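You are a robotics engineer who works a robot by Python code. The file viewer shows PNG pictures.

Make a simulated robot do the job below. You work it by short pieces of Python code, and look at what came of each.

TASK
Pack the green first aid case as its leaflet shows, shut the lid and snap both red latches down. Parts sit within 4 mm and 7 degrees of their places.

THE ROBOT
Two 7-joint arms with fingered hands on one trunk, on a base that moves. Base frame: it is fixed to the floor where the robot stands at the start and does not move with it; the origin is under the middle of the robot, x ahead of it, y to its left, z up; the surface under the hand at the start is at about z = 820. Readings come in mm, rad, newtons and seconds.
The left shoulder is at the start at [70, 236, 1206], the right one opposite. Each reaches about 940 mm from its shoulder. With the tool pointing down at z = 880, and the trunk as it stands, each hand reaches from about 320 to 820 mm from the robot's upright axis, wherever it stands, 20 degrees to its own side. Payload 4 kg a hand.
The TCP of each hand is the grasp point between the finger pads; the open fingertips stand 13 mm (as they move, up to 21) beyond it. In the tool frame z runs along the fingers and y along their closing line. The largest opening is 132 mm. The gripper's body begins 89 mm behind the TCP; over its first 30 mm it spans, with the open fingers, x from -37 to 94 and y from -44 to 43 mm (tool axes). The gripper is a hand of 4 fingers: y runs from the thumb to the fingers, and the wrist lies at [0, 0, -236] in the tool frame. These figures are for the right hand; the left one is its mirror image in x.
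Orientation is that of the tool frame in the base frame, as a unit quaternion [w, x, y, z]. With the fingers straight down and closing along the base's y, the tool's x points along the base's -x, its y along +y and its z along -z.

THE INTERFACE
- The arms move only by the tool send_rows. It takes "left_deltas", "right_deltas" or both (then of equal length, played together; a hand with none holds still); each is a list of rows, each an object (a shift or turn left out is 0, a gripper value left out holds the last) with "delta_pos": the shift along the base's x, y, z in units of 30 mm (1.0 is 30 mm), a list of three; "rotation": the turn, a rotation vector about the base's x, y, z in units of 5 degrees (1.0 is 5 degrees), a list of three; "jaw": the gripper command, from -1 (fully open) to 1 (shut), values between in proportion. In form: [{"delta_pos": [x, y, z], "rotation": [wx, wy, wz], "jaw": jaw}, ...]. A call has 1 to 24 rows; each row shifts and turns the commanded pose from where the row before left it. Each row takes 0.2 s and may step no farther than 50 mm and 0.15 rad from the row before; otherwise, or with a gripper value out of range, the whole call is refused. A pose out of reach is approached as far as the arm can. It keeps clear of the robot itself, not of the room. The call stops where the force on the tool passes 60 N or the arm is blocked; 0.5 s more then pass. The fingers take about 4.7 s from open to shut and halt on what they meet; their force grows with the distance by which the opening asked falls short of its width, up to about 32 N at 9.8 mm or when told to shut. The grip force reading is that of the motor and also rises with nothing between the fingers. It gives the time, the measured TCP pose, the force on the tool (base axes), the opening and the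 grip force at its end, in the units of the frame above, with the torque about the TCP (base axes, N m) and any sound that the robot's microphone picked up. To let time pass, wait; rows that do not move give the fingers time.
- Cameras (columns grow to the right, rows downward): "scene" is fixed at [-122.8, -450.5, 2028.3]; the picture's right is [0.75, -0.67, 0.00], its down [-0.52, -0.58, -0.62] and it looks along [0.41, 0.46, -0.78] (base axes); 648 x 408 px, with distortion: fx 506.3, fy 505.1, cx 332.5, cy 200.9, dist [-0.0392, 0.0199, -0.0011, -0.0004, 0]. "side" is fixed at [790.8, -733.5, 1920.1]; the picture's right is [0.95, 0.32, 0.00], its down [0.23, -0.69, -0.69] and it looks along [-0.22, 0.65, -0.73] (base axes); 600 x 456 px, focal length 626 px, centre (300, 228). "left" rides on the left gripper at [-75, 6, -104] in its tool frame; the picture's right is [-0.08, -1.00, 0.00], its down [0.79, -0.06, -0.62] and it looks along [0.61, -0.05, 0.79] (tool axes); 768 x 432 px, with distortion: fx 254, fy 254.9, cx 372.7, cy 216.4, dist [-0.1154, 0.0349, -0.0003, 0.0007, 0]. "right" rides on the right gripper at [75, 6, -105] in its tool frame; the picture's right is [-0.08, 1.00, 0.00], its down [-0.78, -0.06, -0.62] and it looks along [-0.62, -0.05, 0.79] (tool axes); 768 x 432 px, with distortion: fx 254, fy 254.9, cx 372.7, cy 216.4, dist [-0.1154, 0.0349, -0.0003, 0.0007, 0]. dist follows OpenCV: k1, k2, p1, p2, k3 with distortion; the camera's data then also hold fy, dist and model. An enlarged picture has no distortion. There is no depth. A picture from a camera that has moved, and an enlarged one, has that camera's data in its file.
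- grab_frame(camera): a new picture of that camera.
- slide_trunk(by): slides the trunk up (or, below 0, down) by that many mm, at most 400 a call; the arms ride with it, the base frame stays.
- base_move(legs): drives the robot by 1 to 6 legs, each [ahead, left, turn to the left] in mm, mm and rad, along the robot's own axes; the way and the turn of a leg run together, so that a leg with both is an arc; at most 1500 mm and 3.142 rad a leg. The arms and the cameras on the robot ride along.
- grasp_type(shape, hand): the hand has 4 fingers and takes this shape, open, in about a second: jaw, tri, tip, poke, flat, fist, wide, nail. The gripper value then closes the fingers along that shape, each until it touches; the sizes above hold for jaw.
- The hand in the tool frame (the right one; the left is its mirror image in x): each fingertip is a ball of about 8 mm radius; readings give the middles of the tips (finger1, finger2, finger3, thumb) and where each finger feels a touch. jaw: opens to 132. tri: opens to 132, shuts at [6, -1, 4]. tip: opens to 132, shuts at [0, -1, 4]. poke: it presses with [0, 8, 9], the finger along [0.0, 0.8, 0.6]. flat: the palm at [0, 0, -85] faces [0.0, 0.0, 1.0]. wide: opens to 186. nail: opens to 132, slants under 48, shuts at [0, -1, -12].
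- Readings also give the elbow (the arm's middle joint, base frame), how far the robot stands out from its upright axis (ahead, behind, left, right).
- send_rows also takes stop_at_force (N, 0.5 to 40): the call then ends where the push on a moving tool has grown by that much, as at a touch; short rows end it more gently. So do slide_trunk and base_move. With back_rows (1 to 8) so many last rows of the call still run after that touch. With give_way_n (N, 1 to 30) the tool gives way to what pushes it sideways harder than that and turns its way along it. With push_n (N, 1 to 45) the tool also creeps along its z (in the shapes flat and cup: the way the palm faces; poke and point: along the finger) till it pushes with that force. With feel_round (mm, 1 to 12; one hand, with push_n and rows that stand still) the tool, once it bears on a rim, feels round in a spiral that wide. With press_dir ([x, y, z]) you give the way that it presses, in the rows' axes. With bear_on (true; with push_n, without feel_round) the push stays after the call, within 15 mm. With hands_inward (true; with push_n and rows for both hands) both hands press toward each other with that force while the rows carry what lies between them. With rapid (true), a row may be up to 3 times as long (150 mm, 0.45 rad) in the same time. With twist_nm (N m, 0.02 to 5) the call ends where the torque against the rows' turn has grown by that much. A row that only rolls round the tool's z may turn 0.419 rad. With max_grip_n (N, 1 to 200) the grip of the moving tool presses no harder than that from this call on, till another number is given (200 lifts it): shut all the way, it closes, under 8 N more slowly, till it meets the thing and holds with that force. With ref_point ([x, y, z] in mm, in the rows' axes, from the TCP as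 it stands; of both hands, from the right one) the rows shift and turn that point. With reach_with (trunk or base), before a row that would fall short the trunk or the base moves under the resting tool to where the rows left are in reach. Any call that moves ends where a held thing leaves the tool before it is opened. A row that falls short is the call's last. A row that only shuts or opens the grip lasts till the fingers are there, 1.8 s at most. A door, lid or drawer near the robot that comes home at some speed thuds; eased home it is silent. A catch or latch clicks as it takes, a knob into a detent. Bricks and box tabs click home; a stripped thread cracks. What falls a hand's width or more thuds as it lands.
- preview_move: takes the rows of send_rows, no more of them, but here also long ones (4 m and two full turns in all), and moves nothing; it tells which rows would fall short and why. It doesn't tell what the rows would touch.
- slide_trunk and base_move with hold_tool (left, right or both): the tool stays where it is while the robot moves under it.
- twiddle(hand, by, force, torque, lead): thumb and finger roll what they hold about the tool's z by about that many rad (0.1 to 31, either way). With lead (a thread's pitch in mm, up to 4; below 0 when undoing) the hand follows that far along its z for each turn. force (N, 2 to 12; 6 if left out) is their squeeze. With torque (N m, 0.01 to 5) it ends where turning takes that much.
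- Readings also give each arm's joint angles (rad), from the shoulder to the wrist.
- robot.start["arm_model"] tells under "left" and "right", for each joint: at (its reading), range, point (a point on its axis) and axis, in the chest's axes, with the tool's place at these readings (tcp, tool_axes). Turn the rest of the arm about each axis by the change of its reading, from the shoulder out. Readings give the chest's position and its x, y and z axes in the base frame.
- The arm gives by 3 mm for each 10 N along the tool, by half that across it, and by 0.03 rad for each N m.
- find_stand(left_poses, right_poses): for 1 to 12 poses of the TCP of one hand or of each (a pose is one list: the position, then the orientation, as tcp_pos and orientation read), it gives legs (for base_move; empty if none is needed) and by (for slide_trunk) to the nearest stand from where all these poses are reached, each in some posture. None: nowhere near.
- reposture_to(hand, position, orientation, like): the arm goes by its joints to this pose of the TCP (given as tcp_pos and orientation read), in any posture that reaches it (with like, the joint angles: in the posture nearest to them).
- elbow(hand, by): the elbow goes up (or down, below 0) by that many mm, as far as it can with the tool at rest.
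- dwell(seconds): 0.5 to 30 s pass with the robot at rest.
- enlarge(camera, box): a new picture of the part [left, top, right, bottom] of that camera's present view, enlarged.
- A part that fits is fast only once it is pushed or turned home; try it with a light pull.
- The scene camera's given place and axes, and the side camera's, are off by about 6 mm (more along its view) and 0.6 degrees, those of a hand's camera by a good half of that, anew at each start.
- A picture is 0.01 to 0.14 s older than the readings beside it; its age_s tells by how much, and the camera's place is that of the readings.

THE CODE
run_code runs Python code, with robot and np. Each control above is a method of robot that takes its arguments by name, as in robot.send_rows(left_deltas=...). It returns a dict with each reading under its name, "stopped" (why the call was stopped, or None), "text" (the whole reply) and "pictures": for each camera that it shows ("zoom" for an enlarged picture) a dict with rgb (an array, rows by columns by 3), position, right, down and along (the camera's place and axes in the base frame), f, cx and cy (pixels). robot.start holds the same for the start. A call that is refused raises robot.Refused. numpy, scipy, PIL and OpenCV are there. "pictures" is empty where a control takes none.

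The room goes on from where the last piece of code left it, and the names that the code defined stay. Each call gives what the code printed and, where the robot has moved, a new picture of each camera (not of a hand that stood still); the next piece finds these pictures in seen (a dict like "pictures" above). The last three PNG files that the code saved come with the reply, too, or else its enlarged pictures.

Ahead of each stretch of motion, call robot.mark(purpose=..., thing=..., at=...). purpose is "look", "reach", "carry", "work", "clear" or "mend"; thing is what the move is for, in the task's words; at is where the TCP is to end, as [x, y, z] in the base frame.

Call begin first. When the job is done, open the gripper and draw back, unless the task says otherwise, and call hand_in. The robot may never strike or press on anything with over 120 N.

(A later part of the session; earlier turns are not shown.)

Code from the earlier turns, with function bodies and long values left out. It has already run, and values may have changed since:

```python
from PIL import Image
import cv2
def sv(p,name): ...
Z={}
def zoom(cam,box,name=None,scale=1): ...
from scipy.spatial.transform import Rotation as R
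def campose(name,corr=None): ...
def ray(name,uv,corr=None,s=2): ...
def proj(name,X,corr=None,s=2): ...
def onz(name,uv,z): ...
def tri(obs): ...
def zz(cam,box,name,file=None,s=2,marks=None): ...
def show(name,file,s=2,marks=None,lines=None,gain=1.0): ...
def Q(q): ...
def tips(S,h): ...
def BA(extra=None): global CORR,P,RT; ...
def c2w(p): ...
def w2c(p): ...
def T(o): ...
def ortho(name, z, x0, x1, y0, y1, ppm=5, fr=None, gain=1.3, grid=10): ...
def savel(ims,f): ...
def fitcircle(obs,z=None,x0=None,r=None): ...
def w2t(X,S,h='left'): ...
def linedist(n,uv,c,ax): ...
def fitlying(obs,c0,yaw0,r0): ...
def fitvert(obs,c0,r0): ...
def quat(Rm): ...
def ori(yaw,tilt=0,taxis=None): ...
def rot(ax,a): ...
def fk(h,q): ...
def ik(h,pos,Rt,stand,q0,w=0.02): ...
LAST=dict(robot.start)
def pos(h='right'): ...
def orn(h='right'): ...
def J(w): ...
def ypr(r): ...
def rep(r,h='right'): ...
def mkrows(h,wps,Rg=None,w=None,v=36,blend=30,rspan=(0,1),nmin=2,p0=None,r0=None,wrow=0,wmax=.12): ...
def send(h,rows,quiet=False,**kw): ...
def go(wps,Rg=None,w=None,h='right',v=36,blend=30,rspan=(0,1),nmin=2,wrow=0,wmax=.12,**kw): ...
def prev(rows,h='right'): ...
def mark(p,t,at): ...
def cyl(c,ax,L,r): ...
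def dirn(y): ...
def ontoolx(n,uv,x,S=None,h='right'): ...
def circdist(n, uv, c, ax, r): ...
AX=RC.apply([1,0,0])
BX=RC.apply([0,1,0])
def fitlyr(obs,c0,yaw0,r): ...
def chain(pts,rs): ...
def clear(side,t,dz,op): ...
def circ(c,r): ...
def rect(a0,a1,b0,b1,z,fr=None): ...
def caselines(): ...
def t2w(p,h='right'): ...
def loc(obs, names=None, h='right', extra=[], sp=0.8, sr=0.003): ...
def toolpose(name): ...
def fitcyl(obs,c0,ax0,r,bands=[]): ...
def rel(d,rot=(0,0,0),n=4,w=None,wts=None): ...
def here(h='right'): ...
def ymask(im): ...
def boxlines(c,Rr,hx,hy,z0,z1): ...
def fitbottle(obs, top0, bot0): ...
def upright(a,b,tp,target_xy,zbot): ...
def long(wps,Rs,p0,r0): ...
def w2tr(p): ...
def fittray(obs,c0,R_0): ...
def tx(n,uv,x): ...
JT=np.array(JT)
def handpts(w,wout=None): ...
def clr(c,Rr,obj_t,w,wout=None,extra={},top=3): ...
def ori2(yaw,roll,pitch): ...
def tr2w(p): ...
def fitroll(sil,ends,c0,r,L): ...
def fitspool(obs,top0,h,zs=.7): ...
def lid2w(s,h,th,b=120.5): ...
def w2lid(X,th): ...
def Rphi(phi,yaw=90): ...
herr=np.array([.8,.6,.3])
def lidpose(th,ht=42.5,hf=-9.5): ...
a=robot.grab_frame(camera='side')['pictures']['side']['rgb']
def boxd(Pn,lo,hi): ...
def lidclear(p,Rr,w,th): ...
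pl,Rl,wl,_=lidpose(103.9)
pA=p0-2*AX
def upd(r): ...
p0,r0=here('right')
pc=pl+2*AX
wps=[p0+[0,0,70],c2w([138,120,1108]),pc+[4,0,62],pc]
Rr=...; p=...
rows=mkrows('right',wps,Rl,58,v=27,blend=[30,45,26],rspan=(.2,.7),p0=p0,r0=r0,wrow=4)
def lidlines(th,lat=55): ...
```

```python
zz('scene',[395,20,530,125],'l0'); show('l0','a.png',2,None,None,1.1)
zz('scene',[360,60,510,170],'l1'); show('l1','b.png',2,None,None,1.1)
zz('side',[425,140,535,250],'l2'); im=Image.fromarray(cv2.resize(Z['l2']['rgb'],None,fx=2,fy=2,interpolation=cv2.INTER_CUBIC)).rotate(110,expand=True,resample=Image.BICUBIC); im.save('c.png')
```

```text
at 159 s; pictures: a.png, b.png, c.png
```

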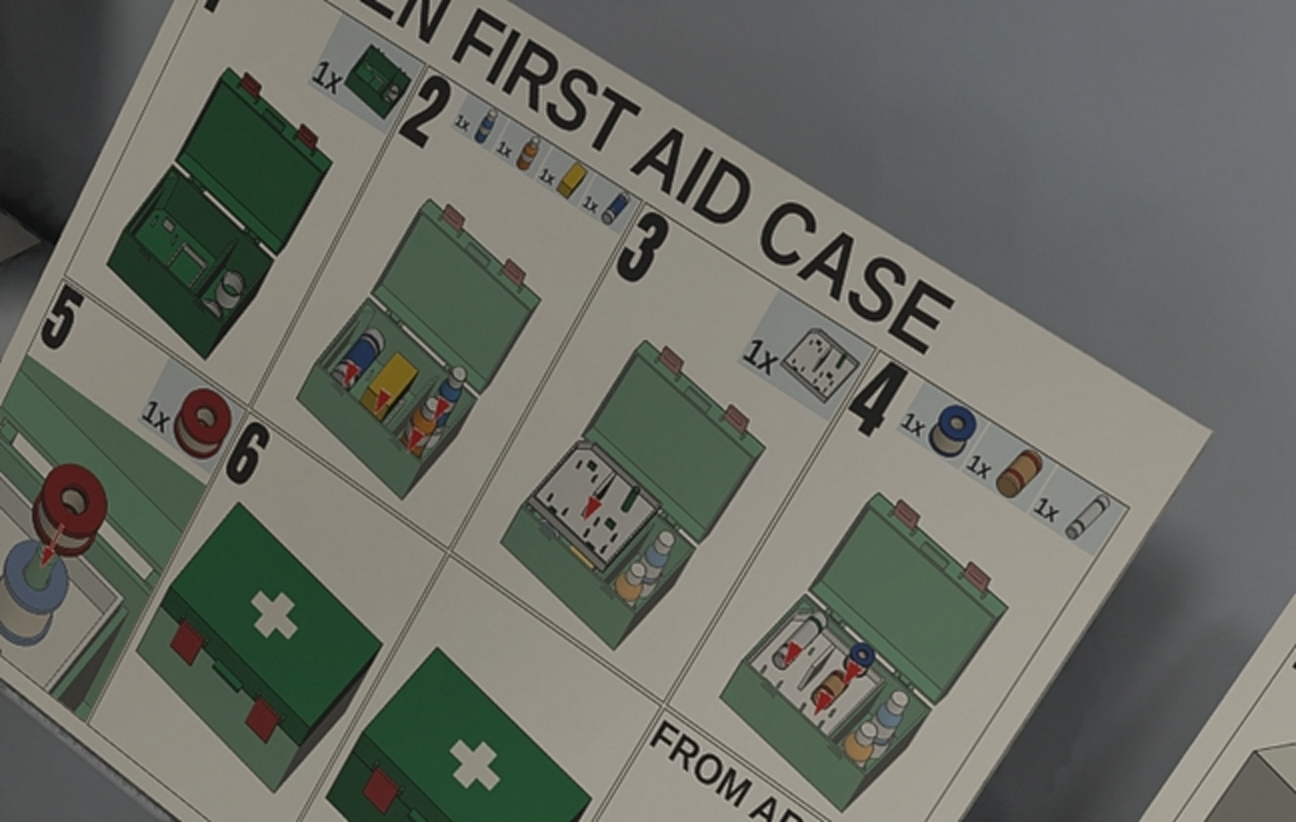

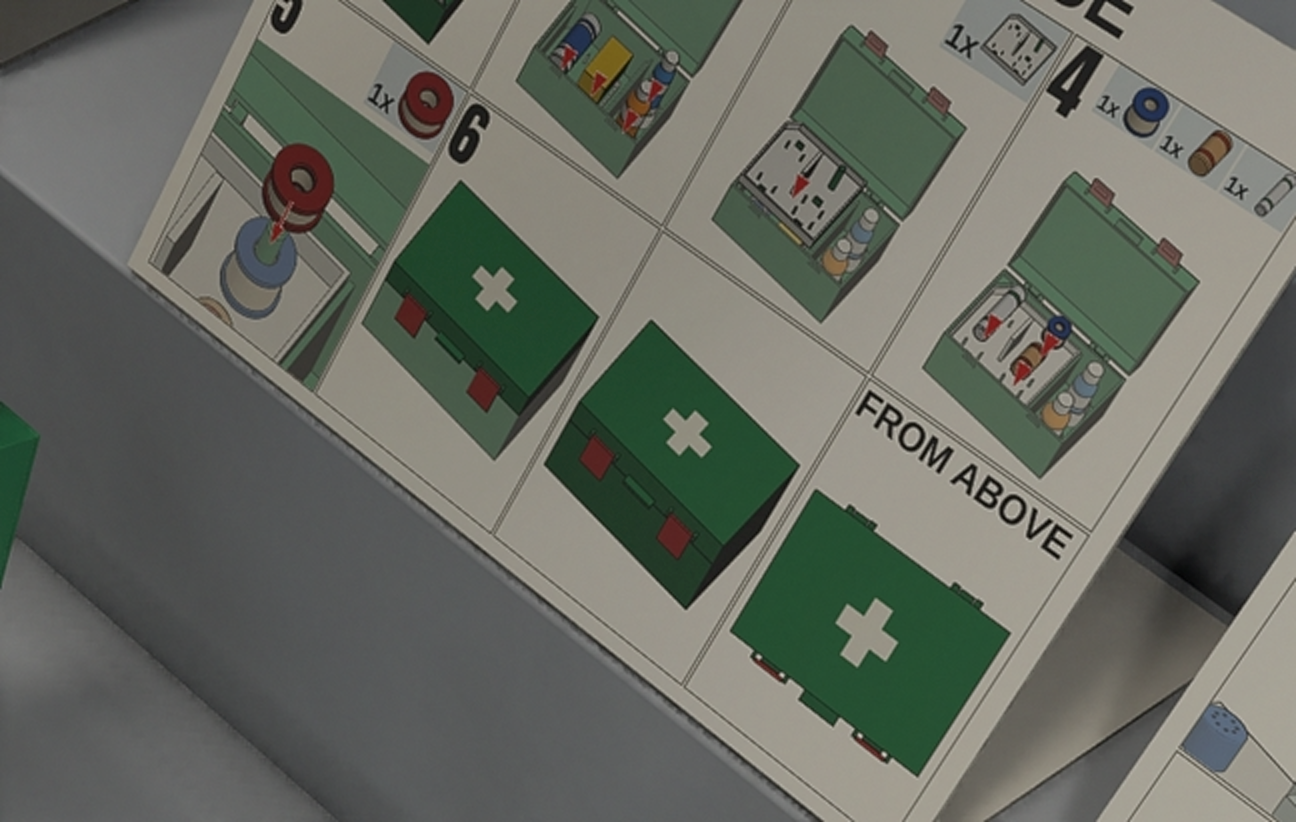

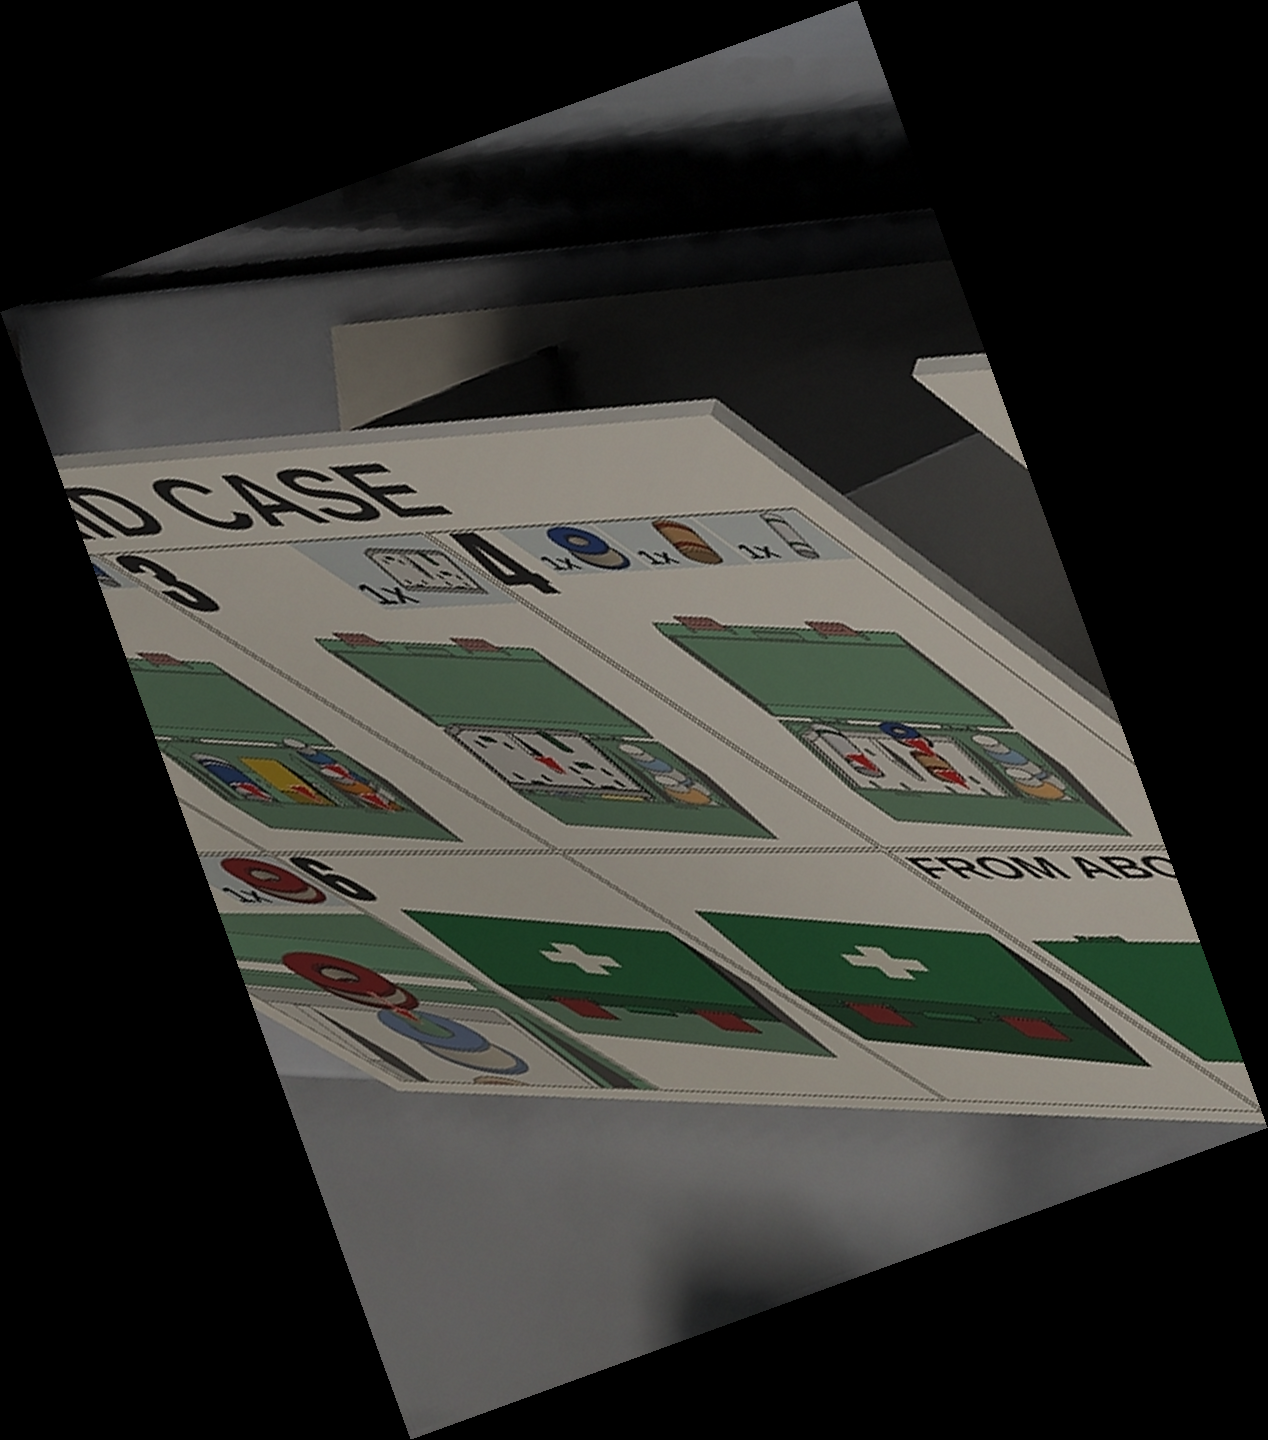

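```python
for th in (103.9,98,92,86,80,74,68,62,55,45,35,25,17,10,5,0):
    p,Rr,w,st=lidpose(th)
    hp,rr,nm=handpts(w); X=p+herr+Rr.apply(hp); C=np.array([w2c(x) for x in X])
    dcase=(boxd(C,[0,0,820],[158.7,240,908.2])-rr).min()
    print(th,np.round(w2c(p),1),round(w,1),round(st,1),lidclear(p+herr,Rr,w,th),'case',round(dcase,1))
print(here('right')[0],pc)
```

```text
103.9 [ 211.6  119.8 1044.5] 38.3 150.4 {'th': -0.2, 'f1': 1.5, 'f2': 1.5, 'f3': 1.5} case 123.7
98 [ 198.3  119.8 1052.9] 36.4 151.5 {'th': 0.6, 'f1': 1.4, 'f2': 1.4, 'f3': 1.4} case 130.1
92 [ 183.6  119.8 1059.8] 35.2 152.5 {'th': 0.6, 'f1': 1.4, 'f2': 1.4, 'f3': 1.4} case 136.3
86 [ 167.8  119.8 1064.9] 34.6 153.4 {'th': 0.5, 'f1': 1.4, 'f2': 1.4, 'f3': 1.4} case 141.5
80 [ 151.2  119.8 1068. ] 34.6 154.0 {'th': 0.5, 'f1': 1.4, 'f2': 1.4, 'f3': 1.4} case 144.5
74 [ 134.4  119.8 1067.9] 35.0 153.4 {'th': 0.6, 'f1': 1.4, 'f2': 1.4, 'f3': 1.4} case 144.4
68 [ 117.7  119.8 1065.5] 35.9 152.6 {'th': 0.7, 'f1': 1.4, 'f2': 1.4, 'f3': 1.4} case 141.4
62 [ 101.9  119.8 1059.9] 37.1 150.1 {'th': 0.8, 'f1': 1.8, 'f2': 1.8, 'f3': 1.8} case 135.1
55 [  84.7  119.8 1050.7] 38.8 146.8 {'th': 1.0, 'f1': 2.1, 'f2': 1.9, 'f3': 1.9} case 124.7
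45 [  62.7  119.8 1033.9] 41.7 141.7 {'th': 1.3, 'f1': 2.1, 'f2': 1.9, 'f3': 1.9} case 105.7
35 [  44.4  119.8 1013.6] 45.1 136.5 {'th': 1.3, 'f1': 1.8, 'f2': 1.6, 'f3': 1.7} case 82.7
25 [ 30.1 119.8 990.7] 49.0 131.0 {'th': 1.3, 'f1': 1.5, 'f2': 1.3, 'f3': 1.3} case 56.5
17 [ 21.8 119.8 971. ] 52.8 126.3 {'th': 1.2, 'f1': 1.4, 'f2': 1.2, 'f3': 1.2} case 34.2
10 [ 17.5 119.8 953.1] 56.8 121.3 {'th': 1.2, 'f1': 1.3, 'f2': 1.0, 'f3': 1.1} case 15.1
5 [ 16.5 119.8 940.1] 60.3 116.6 {'th': 1.2, 'f1': 1.0, 'f2': 0.8, 'f3': 0.9} case 4.1
0 [ 17.  119.8 927.4] 64.4 111.3 {'th': 0.4, 'f1': -0.2, 'f2': -0.4, 'f3': -0.4} case 1.5
[ 616.12  422.34 1046.53] [ 615.96  422.21 1044.48]
at 159 s; pictures: none, as the robot has not moved
```

```python
def rows_from(poses,p0,r0):
    rows=[]
    for p,Rr,w in poses:
        q={'delta_pos':[float(v) for v in (np.array(p)-p0)/30],'rotation':[float(v) for v in np.degrees((Rr*r0.inv()).as_rotvec())/5]}
        if w is not None: q['jaw']=J(w)
        rows.append(q); p0=np.array(p,float); r0=Rr
    return rows
ph,rh=here('right')
p0=(pc+ph)/2+[0,0,.2]; r0=R.concatenate([Rl,rh]).mean()
ths=[103.9,103,101,98,94.5,90.5,86,81.5,77,72.5,68,64,60.5,57.5,55.5]
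poses=[]
for th in ths:
    p,Rr,w,_=lidpose(th); poses.append((p,Rr,39))
rows=rows_from(poses,p0,r0)
mark('work','lid of the green first aid case',lidpose(0)[0])
r=send('right',rows,max_grip_n=9)
CMD=(poses[-1][0],poses[-1][1])
zz('side',[280,50,440,200],'s0'); show('s0','a.png',2,tips(LAST,'right'),lidlines(55.5)+caselines()[:1],1.3)
zz('right',[180,0,620,330],'r0'); show('r0','c.png',2,None,lidlines(55.5),1.3)
print([np.round(w2lid(x,55.5),1) for x in tips(LAST,'right')])
```

```text
stopped None t 162.4
right pos [ 488.   430.5 1052.6] ypr [ 85.52  -0.02 -10.8 ] F [0.6, -0.5, 0.3] M [-0.02, 0.02, 0.0] open 38.9 grip 0.1
tips [[22.8, 26.7, 6.3], [-0.7, 27.0, 5.4], [-23.0, 26.7, 6.0], [-0.2, -29.0, 2.6]] q [2.264, -0.052, -1.888, 1.663, -1.192, 0.469, 0.223] elbow [341.6, 158.9, 1422.8]
[array([168.4,  95.3, -10.2]), array([169.3, 118.8, -10.1]), array([168.7, 141.1, -10. ]), array([149.4, 118.3,  42.3])]
at 162 s; pictures: scene, right, side, a.png, c.png
```

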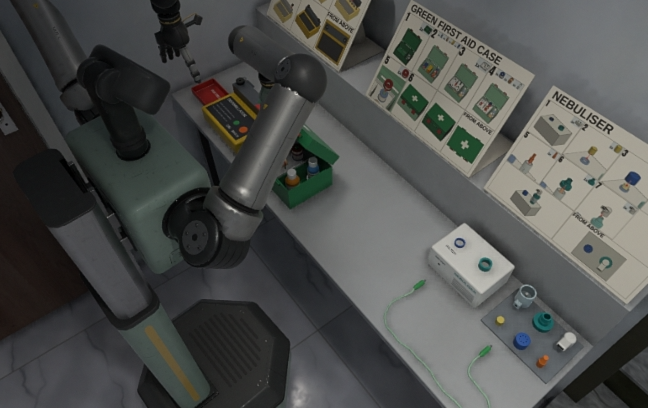

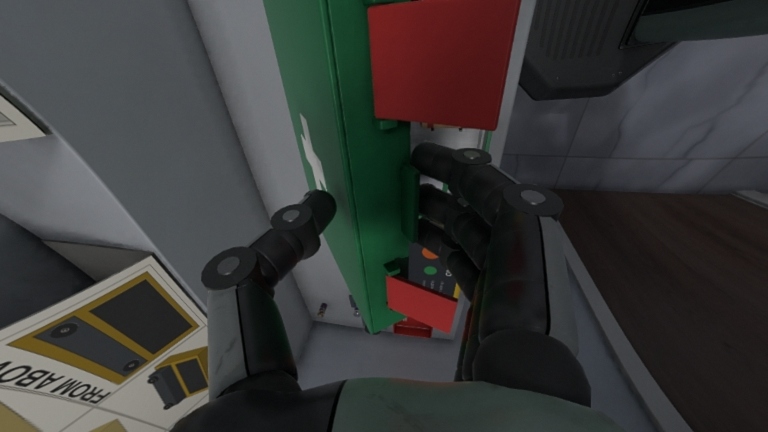

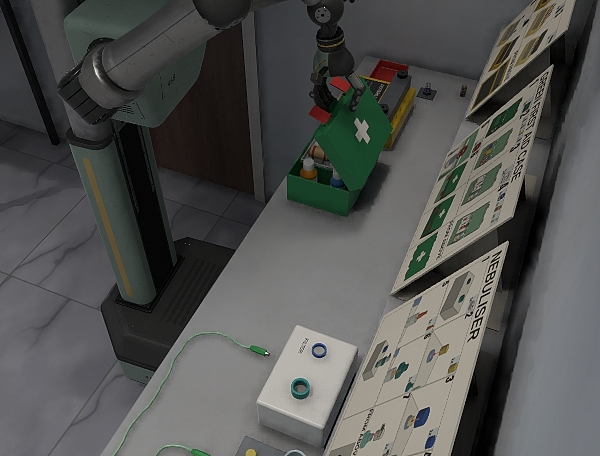

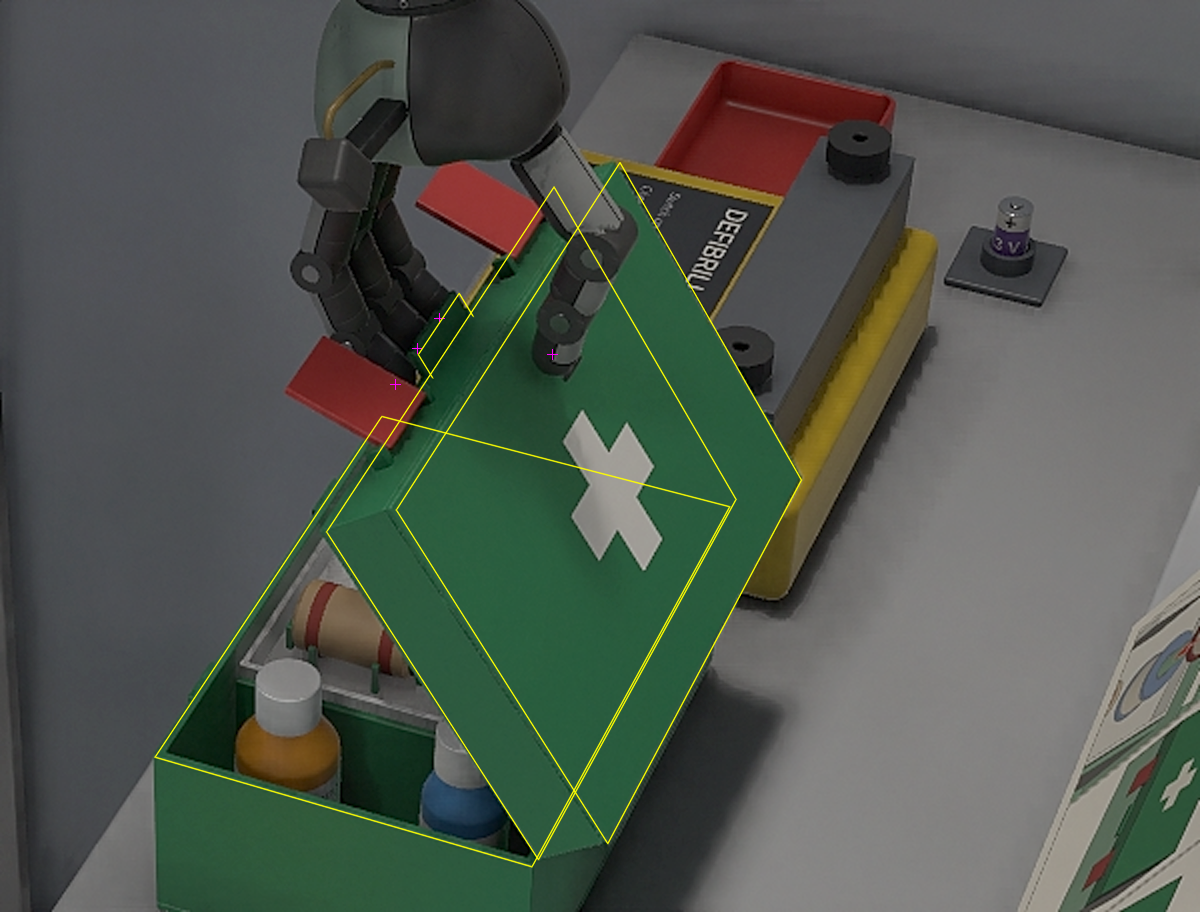

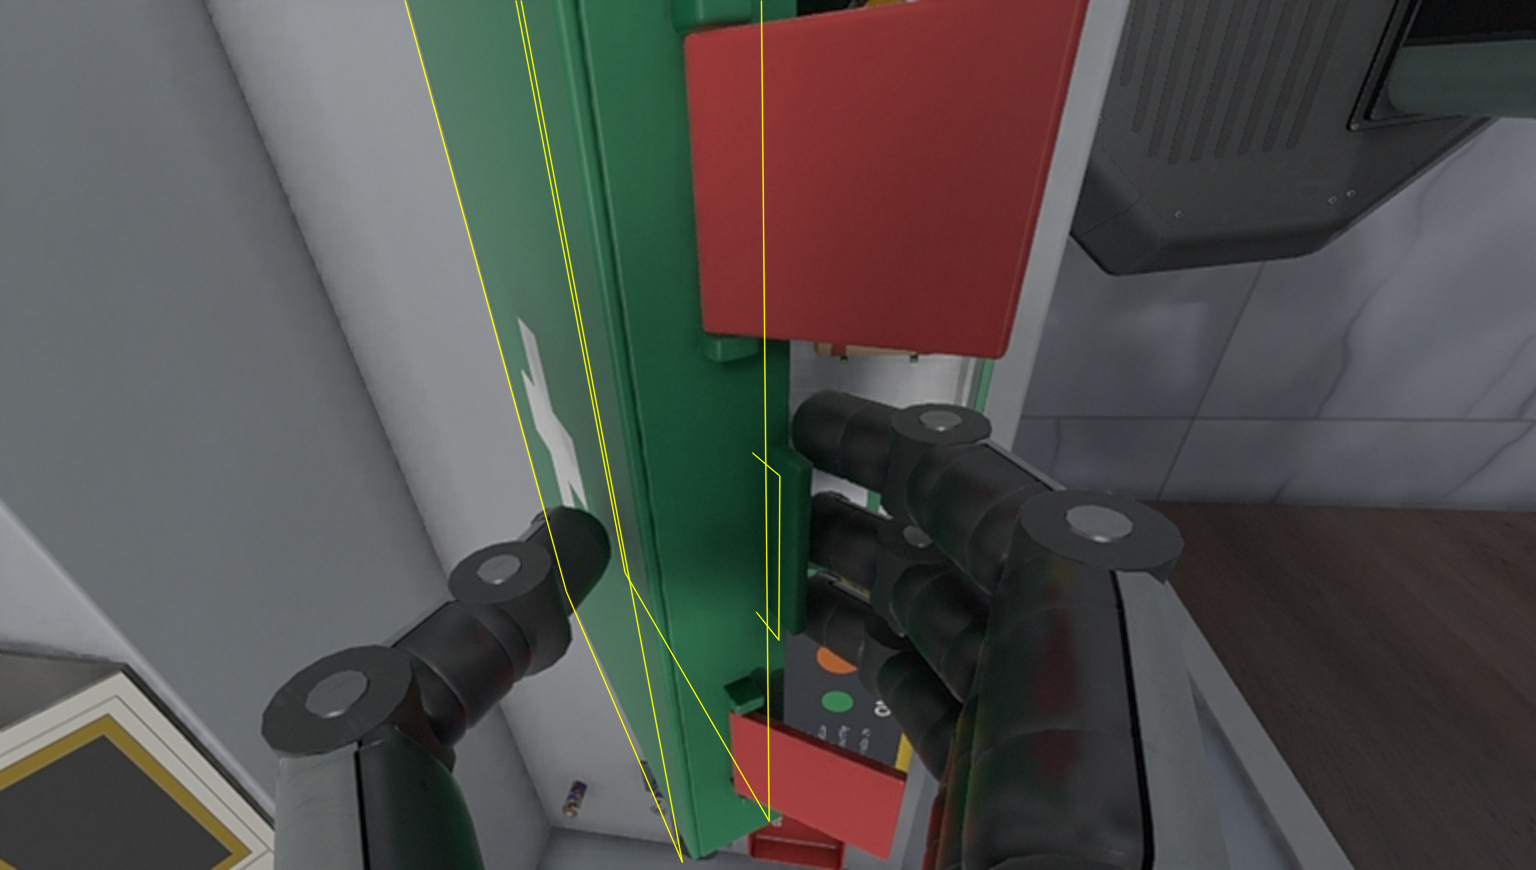

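```python
print(np.round(JT,1))
base=(4.5,352.3,-0.009,1206)
q0=np.array(LAST['right_joint angles'])
def tipoff(w,which='f'):
    j=np.array([np.interp(w,JT[:,0],JT[:,i]) for i in range(1,13)]).reshape(6,2)
    return np.r_[0,j[3]] if which=='f' else np.r_[0,j[0]]
for th in (45,25,10,0):
    p,Rr,w,_=lidpose(th); print(th,ik('right',p,Rr,base,q0))
for b in (55,185.6):
    for phi,w in ((38,84),(34,94),(30,108),(26,126)):
        Rr=Rphi(phi); F=c2w([-14,b,889]); p=F-Rr.apply(tipoff(w)); T=p+Rr.apply(tipoff(w,'t'))
        print(b,phi,w,np.round(w2c(T),1),ik('right',p,Rr,base,q0))
```

```text
[[  1.  -11.3   3.8 -20.5 -15.6 -41.1 -41.9   7.4   5.   23.  -12.1  36.5 -42.4]
 [ 28.  -23.    4.  -31.4 -16.6 -49.1 -44.6  21.7   4.8  36.1 -13.3  46.  -45.1]
 [ 42.  -31.    3.  -37.  -17.1 -52.8 -46.7  28.8   4.9  41.9 -14.   49.5 -46.5]
 [ 62.  -40.9   3.  -44.6 -18.3 -56.9 -49.4  38.7   5.1  50.  -15.6  54.  -48.8]]
45 (array([ 2.33, -0.09, -1.93,  1.8 , -1.08,  0.4 ,  0.4 ]), np.float64(0.004179461713248356), np.float64(0.30914430825104977), array([ 328.96,  173.16, 1435.96]))
25 (array([ 2.31, -0.19, -1.9 ,  1.99, -1.12,  0.14,  0.65]), np.float64(0.008380228147187498), np.float64(0.21036468650370255), array([ 328.91,  207.04, 1424.59]))
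10 (array([ 2.23, -0.32, -1.91,  2.05, -1.23, -0.06,  0.83]), np.float64(0.022462636338796096), np.float64(0.07991625152453818), array([ 333.09,  249.75, 1395.46]))
0 (array([ 2.13, -0.4 , -1.94,  2.04, -1.35, -0.2 ,  0.92]), np.float64(0.042113498706245533), np.float64(6.814993014359061e-12), array([ 342.4 ,  274.56, 1359.74]))
55 38 84 [ 47.4  55.  939.7] (array([ 2.16, -0.33, -2.02,  2.25, -1.29, -0.28,  1.04]), np.float64(0.030304075146021955), np.float64(0.07186193524236839), array([ 346.9 ,  251.  , 1373.88]))
55 34 94 [ 50.8  55.  935.3] (array([ 2.16, -0.26, -2.02,  2.23, -1.23, -0.24,  0.94]), np.float64(0.020184325473724694), np.float64(0.13734056686479357), array([ 354.01,  229.69, 1378.05]))
55 30 108 [ 53.9  55.  930.6] (array([ 2.15, -0.2 , -2.03,  2.21, -1.18, -0.2 ,  0.85]), np.float64(0.013548322351015085), np.float64(0.19836923134137718), array([ 360.79,  209.37, 1379.26]))
55 26 126 [ 56.6  55.  925.8] (array([ 2.14, -0.15, -2.03,  2.18, -1.14, -0.15,  0.76]), np.float64(0.009314136067801619), np.float64(0.25425925371781344), array([ 367.2 ,  190.45, 1377.82]))
185.6 38 84 [ 47.4 185.6 939.7] (array([ 1.9 , -0.4 , -1.84,  1.82, -1.47, -0.3 ,  0.72]), np.float64(4.239762650621686), np.float64(0.0), array([ 368.44,  275.35, 1299.14]))
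185.6 34 94 [ 50.8 185.6 935.3] (array([ 1.89, -0.4 , -1.83,  1.78, -1.47, -0.25,  0.68]), np.float64(2.149725844691634), np.float64(0.0), array([ 369.39,  275.42, 1295.97]))
185.6 30 108 [ 53.9 185.6 930.6] (array([ 1.88, -0.4 , -1.82,  1.73, -1.47, -0.2 ,  0.63]), np.float64(0.18067715536013126), np.float64(1.9546586571550506e-12), array([ 370.38,  275.48, 1292.51]))
185.6 26 126 [ 56.6 185.6 925.8] (array([ 2.  , -0.4 , -1.9 ,  1.73, -1.29, -0.05,  0.62]), np.float64(0.037745445905949866), np.float64(6.025180354640725e-13), array([ 359.13,  274.9 , 1325.32]))
at 162 s; pictures: none, as the robot has not moved
```

```python
JT=np.vstack([JT,[132,-76,3.9,-72,-18.5,-69,-53,74.2,4.9,76,-18.5,68,-52]]) if len(JT)==4 else JT
ths=[54,51,47,42.5,38,33.5,29,24.5,20,16,12.5,9.5,7,5,3.4,2.2,1.3,.6,0]
poses=[]
for th in ths:
    p,Rr,w,_=lidpose(th,ht=44.5)
    k=np.clip((55.5-th)/20,0,1); k2=np.clip((20-th)/14,0,1)
    wl_=lidpose(max(th-1.5,0),ht=44.5)[2]
    poses.append((p+1.0*k*BX-1.0*k2*AX,Rr,wl_))
rows=rows_from(poses,*CMD)
r=prev(rows)
if 'every row' in r['text']:
    mark('work','lid of the green first aid case',poses[-1][0])
    r=send('right',rows)
    CMD=(poses[-1][0],poses[-1][1])
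    print(r['text'][-900:])
    zz('side',[280,100,390,200],'s0'); show('s0','a.png',2,tips(LAST,'right'),lidlines(0)+caselines()[:1],1.3); show('s0','b.png',2,None,None,1.5)
    zz('right',[180,0,620,330],'r0'); show('r0','c.png',2,None,None,1.5)
    print([np.round(w2c(x),1) for x in tips(LAST,'right')])
```

```text
19 every row is in reach
right fingertips at the last pose, as now bent (base frame): [[401.0, 417.0, 907.0], [402.0, 440.0, 908.0], [404.0, 463.0, 907.0], [445.0, 437.0, 944.0]]
stopped None t 166.8
right pos [419.7 438.2 928.8] ypr [ 85.54   0.27 -37.75] F [0.0, 0.0, -0.3] M [-0.04, 0.01, -0.01] open 66.1 grip 0.1
tips [[23.3, 41.1, 6.2], [0.7, 40.2, 4.7], [-22.4, 41.0, 4.4], [-0.3, -42.2, 3.8]] q [2.047, -0.365, -1.902, 2.026, -1.442, -0.236, 0.892] elbow [353.0, 268.2, 1343.5]
  > heard: thud
, 74.2, 4.8], [23.2, 74.1, 4.7], [0.1, -76.0, 3.9]]
left_joint angles: [0.086, 2.339, 0.084, 2.152, -1.218, 0.717, -2.426]
left_elbow: [83.6, 833.4, 1451.8]
right_tcp_pos: [419.7, 438.2, 928.8]
right_orientation: [0.218, -0.643, 0.694, -0.239]
right_force: [0.0, 0.0, -0.3]
right_moment: [-0.04, 0.01, -0.01]
right_opening: 66.1
right_finger_force: 0.1
right_shape: jaw
right_fingertips: [[23.3, 41.1, 6.2], [0.7, 40.2, 4.7], [-22.4, 41.0, 4.4], [-0.3, -42.2, 3.8]]
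right_joint angles: [2.047, -0.365, -1.902, 2.026, -1.442, -0.236, 0.892]
right_elbow: [353.0, 268.2, 1343.5]
right joints allow a turn about the tool's z of: [2.094, 0.0]
trunk travel left (down, up): [-688.0, 252.0]
robot x, y, heading: [4.5, 352.3, -0.009]
stands out: [473.0, 288.0, 570.0, 307.0]
chest position: [4.0, 353.7, 1207.7]
chest axes: [[1.0, -0.0049, -0.0024], [0.0049, 1.0, -0.0022], [0.0024, 0.0021, 1.0]]
heard: thud
[array([-12. ,  96.9, 898.8]), array([-12.2, 119.5, 900.5]), array([-13. , 142.6, 900.1]), array([ 52.4, 120.8, 951.6])]
at 167 s; pictures: scene, right, side, a.png, b.png, c.png
```

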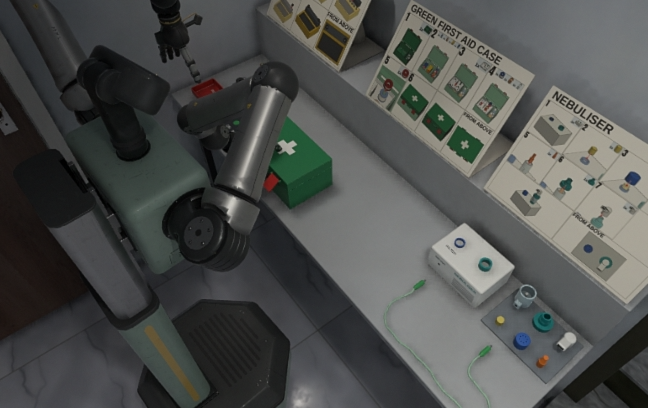

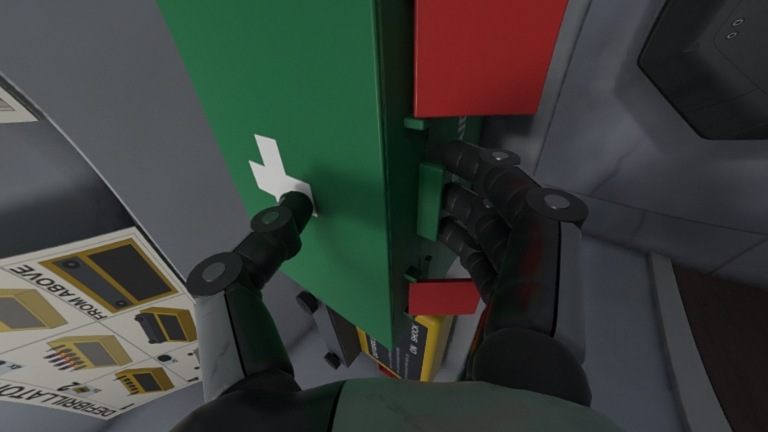

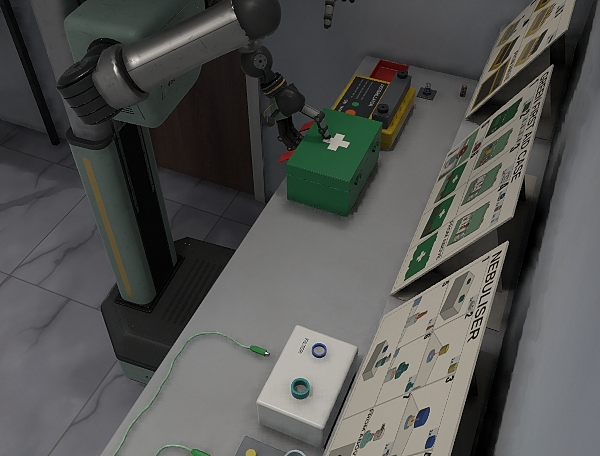

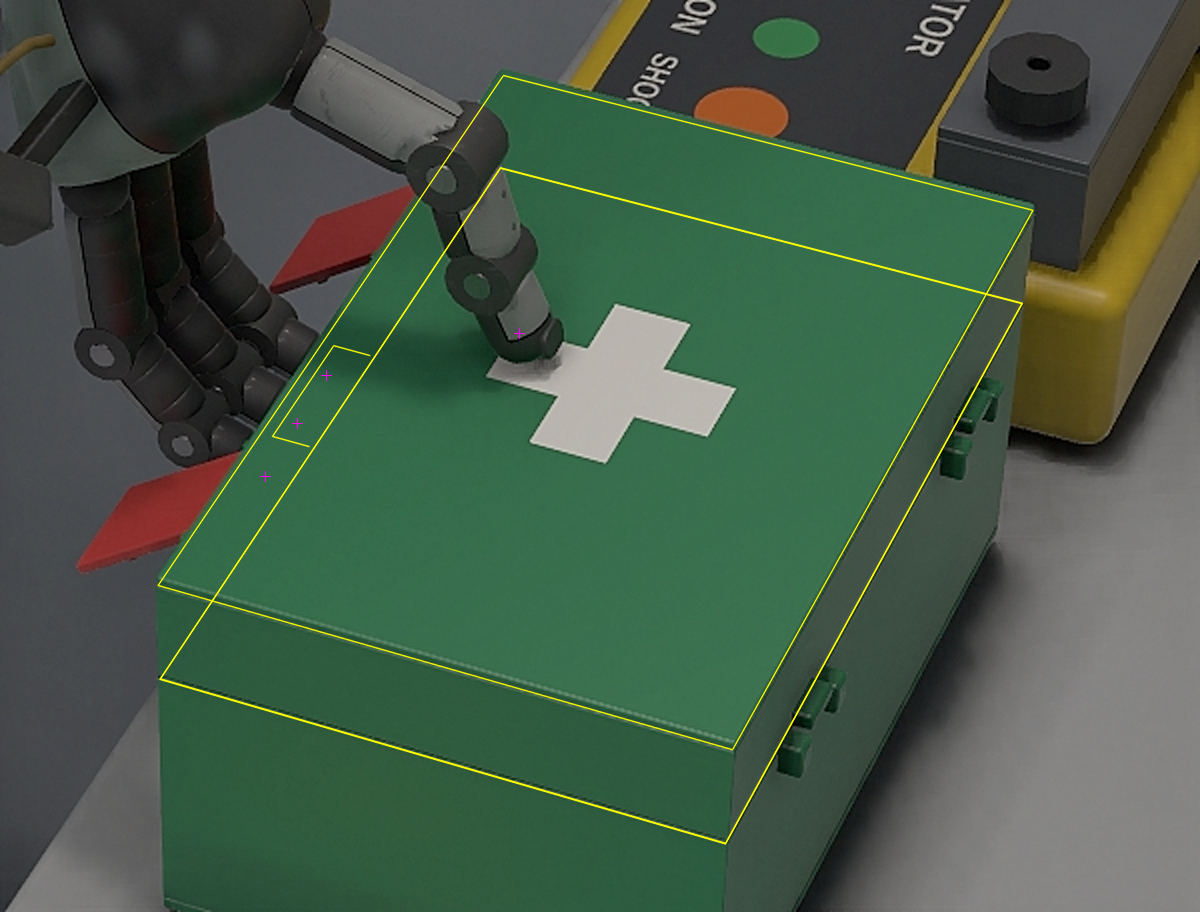

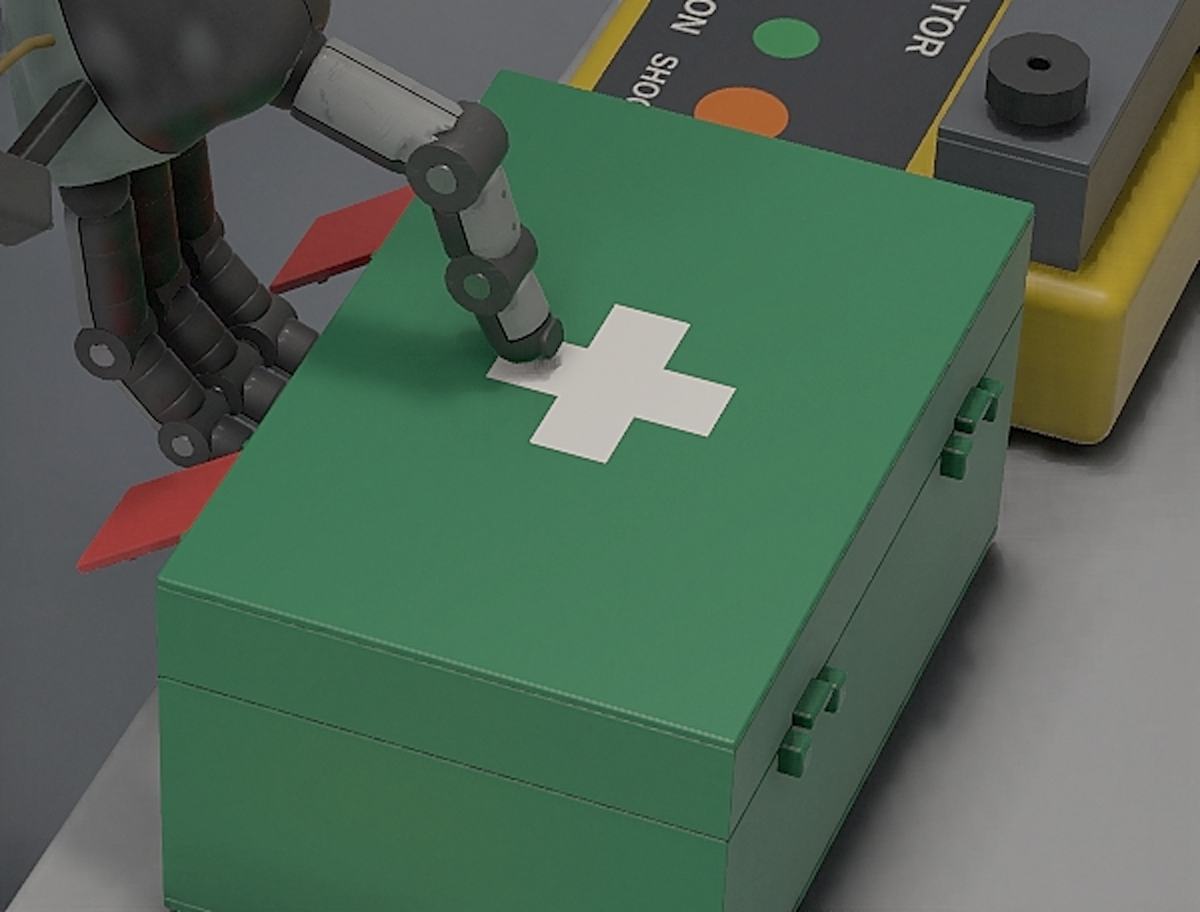

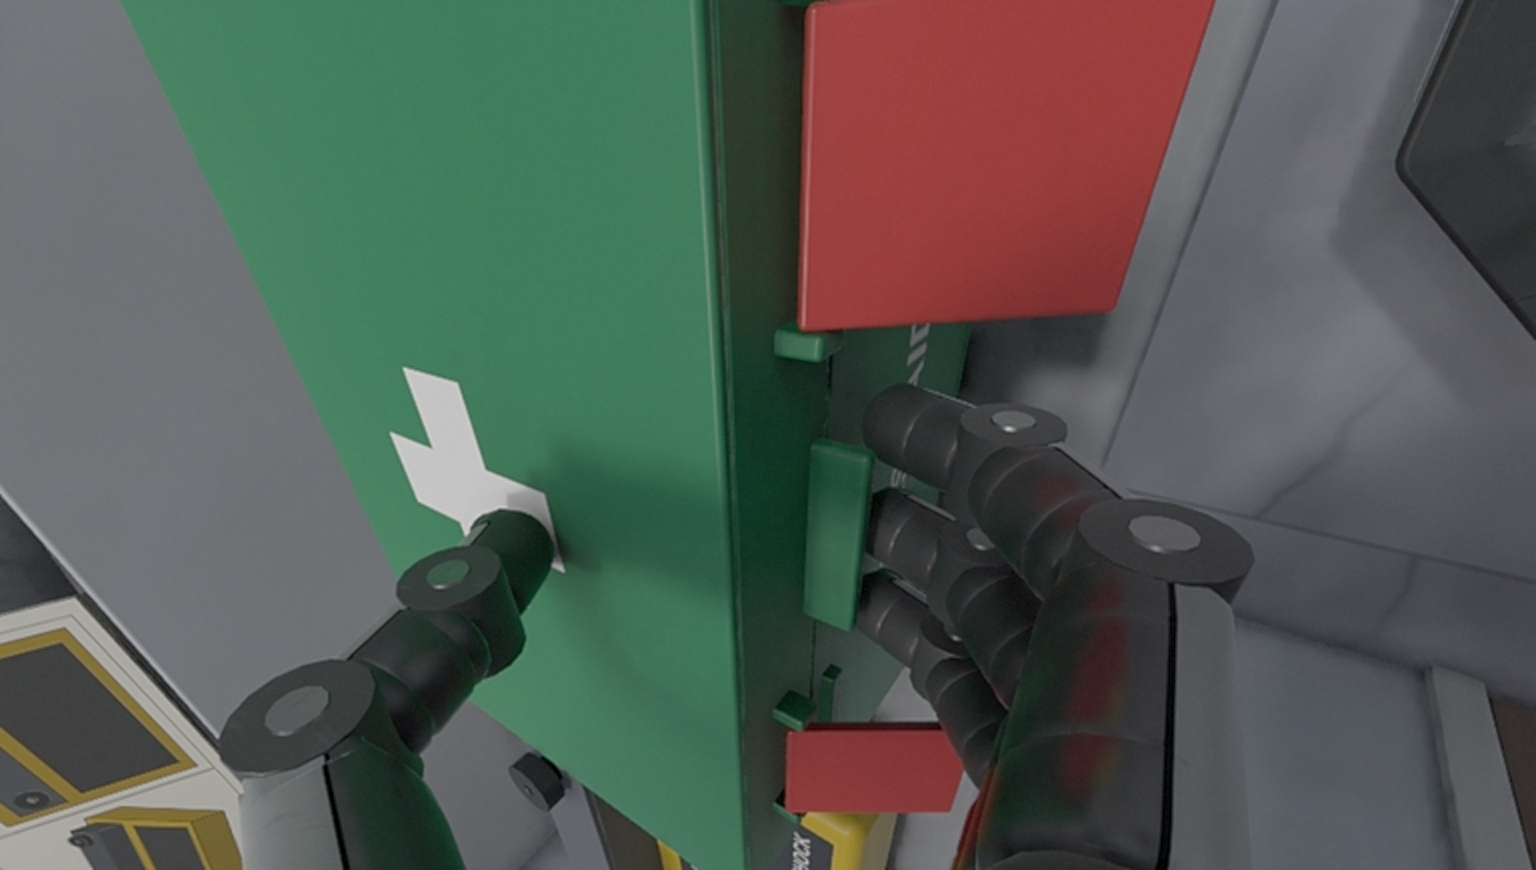

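```python
a2=robot.grab_frame(camera='side')['pictures']['side']['rgb']; b2=robot.grab_frame(camera='scene')['pictures']['scene']['rgb']
print(type(a),type(b))
def dif(x,y): 
    d=np.abs(cv2.GaussianBlur(x,(0,0),1.2).astype(int)-cv2.GaussianBlur(y,(0,0),1.2).astype(int)).max(2); return np.clip(d*5,0,255).astype(np.uint8)
Image.fromarray(np.hstack([a2,np.repeat(dif(a,a2)[...,None],3,2)])).save('a.png')
Image.fromarray(cv2.resize(b2,None,fx=2,fy=2,interpolation=cv2.INTER_CUBIC)).save('b.png')
def onb(name,uv,bb):
    o,d=ray(name,uv); t=(bb-w2c(o)[1])/(d@BX); return w2c(o+t*d)
X,e=tri({'s0':(129,486),'r0':(1117,309)}); print('R tip',w2c(X),e)
X,e=tri({'s0':(319,213),'r0':(951,811)}); print('L tip',w2c(X),e)
for uv,bb in [((1117,309),71.5),((800,328),71.5),((808,8),38),((951,811),202.5),((786,811),202.5),((790,732),168.7),((872,450),99.5),((855,628),142.4),((812,444),99.5)]: print(uv,np.round(onb('r0',uv,bb),1))
for uv,bb in [((78,567),38),((129,486),71.5),((271,288),168.7),((319,213),202.5),((160,577),0),((733,742),0),((82,573),38),((275,293),168.7),((322,282),174)]: print(uv,np.round(onb('s0',uv,bb),1))
zz('left',[540,0,768,128],'lf'); show('lf','c.png',2,None,None,1.6)
```

```text
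<class 'numpy.ndarray'> <class 'float'>
R tip [-42.15  72.56 903.94] [0.2, 0.2]
L tip [-42.38 205.95 901.85] [1.0, 1.0]
(1117, 309) [-42.7  71.5 907.6]
(800, 328) [ -7.8  71.5 932.1]
(808, 8) [ -7.2  38.  931.2]
(951, 811) [-42.3 202.5 903.1]
(786, 811) [ -6.  202.5 928.8]
(790, 732) [ -5.9 168.7 927.8]
(872, 450) [-11.2  99.5 909.6]
(855, 628) [-13.  142.4 912.3]
(812, 444) [ -0.2  99.5 912.9]
(78, 567) [-41.4  38.  902.6]
(129, 486) [-41.4  71.5 905.1]
(271, 288) [-41.3 168.7 903.1]
(319, 213) [-40.9 202.5 905.9]
(160, 577) [  0.8  -0.  943.9]
(733, 742) [158.8   0.  943.4]
(82, 573) [-40.3  38.  900.8]
(275, 293) [-40.1 168.7 901.7]
(322, 282) [-27.8 174.  905.6]
at 167 s; pictures: a.png, b.png, c.png
```

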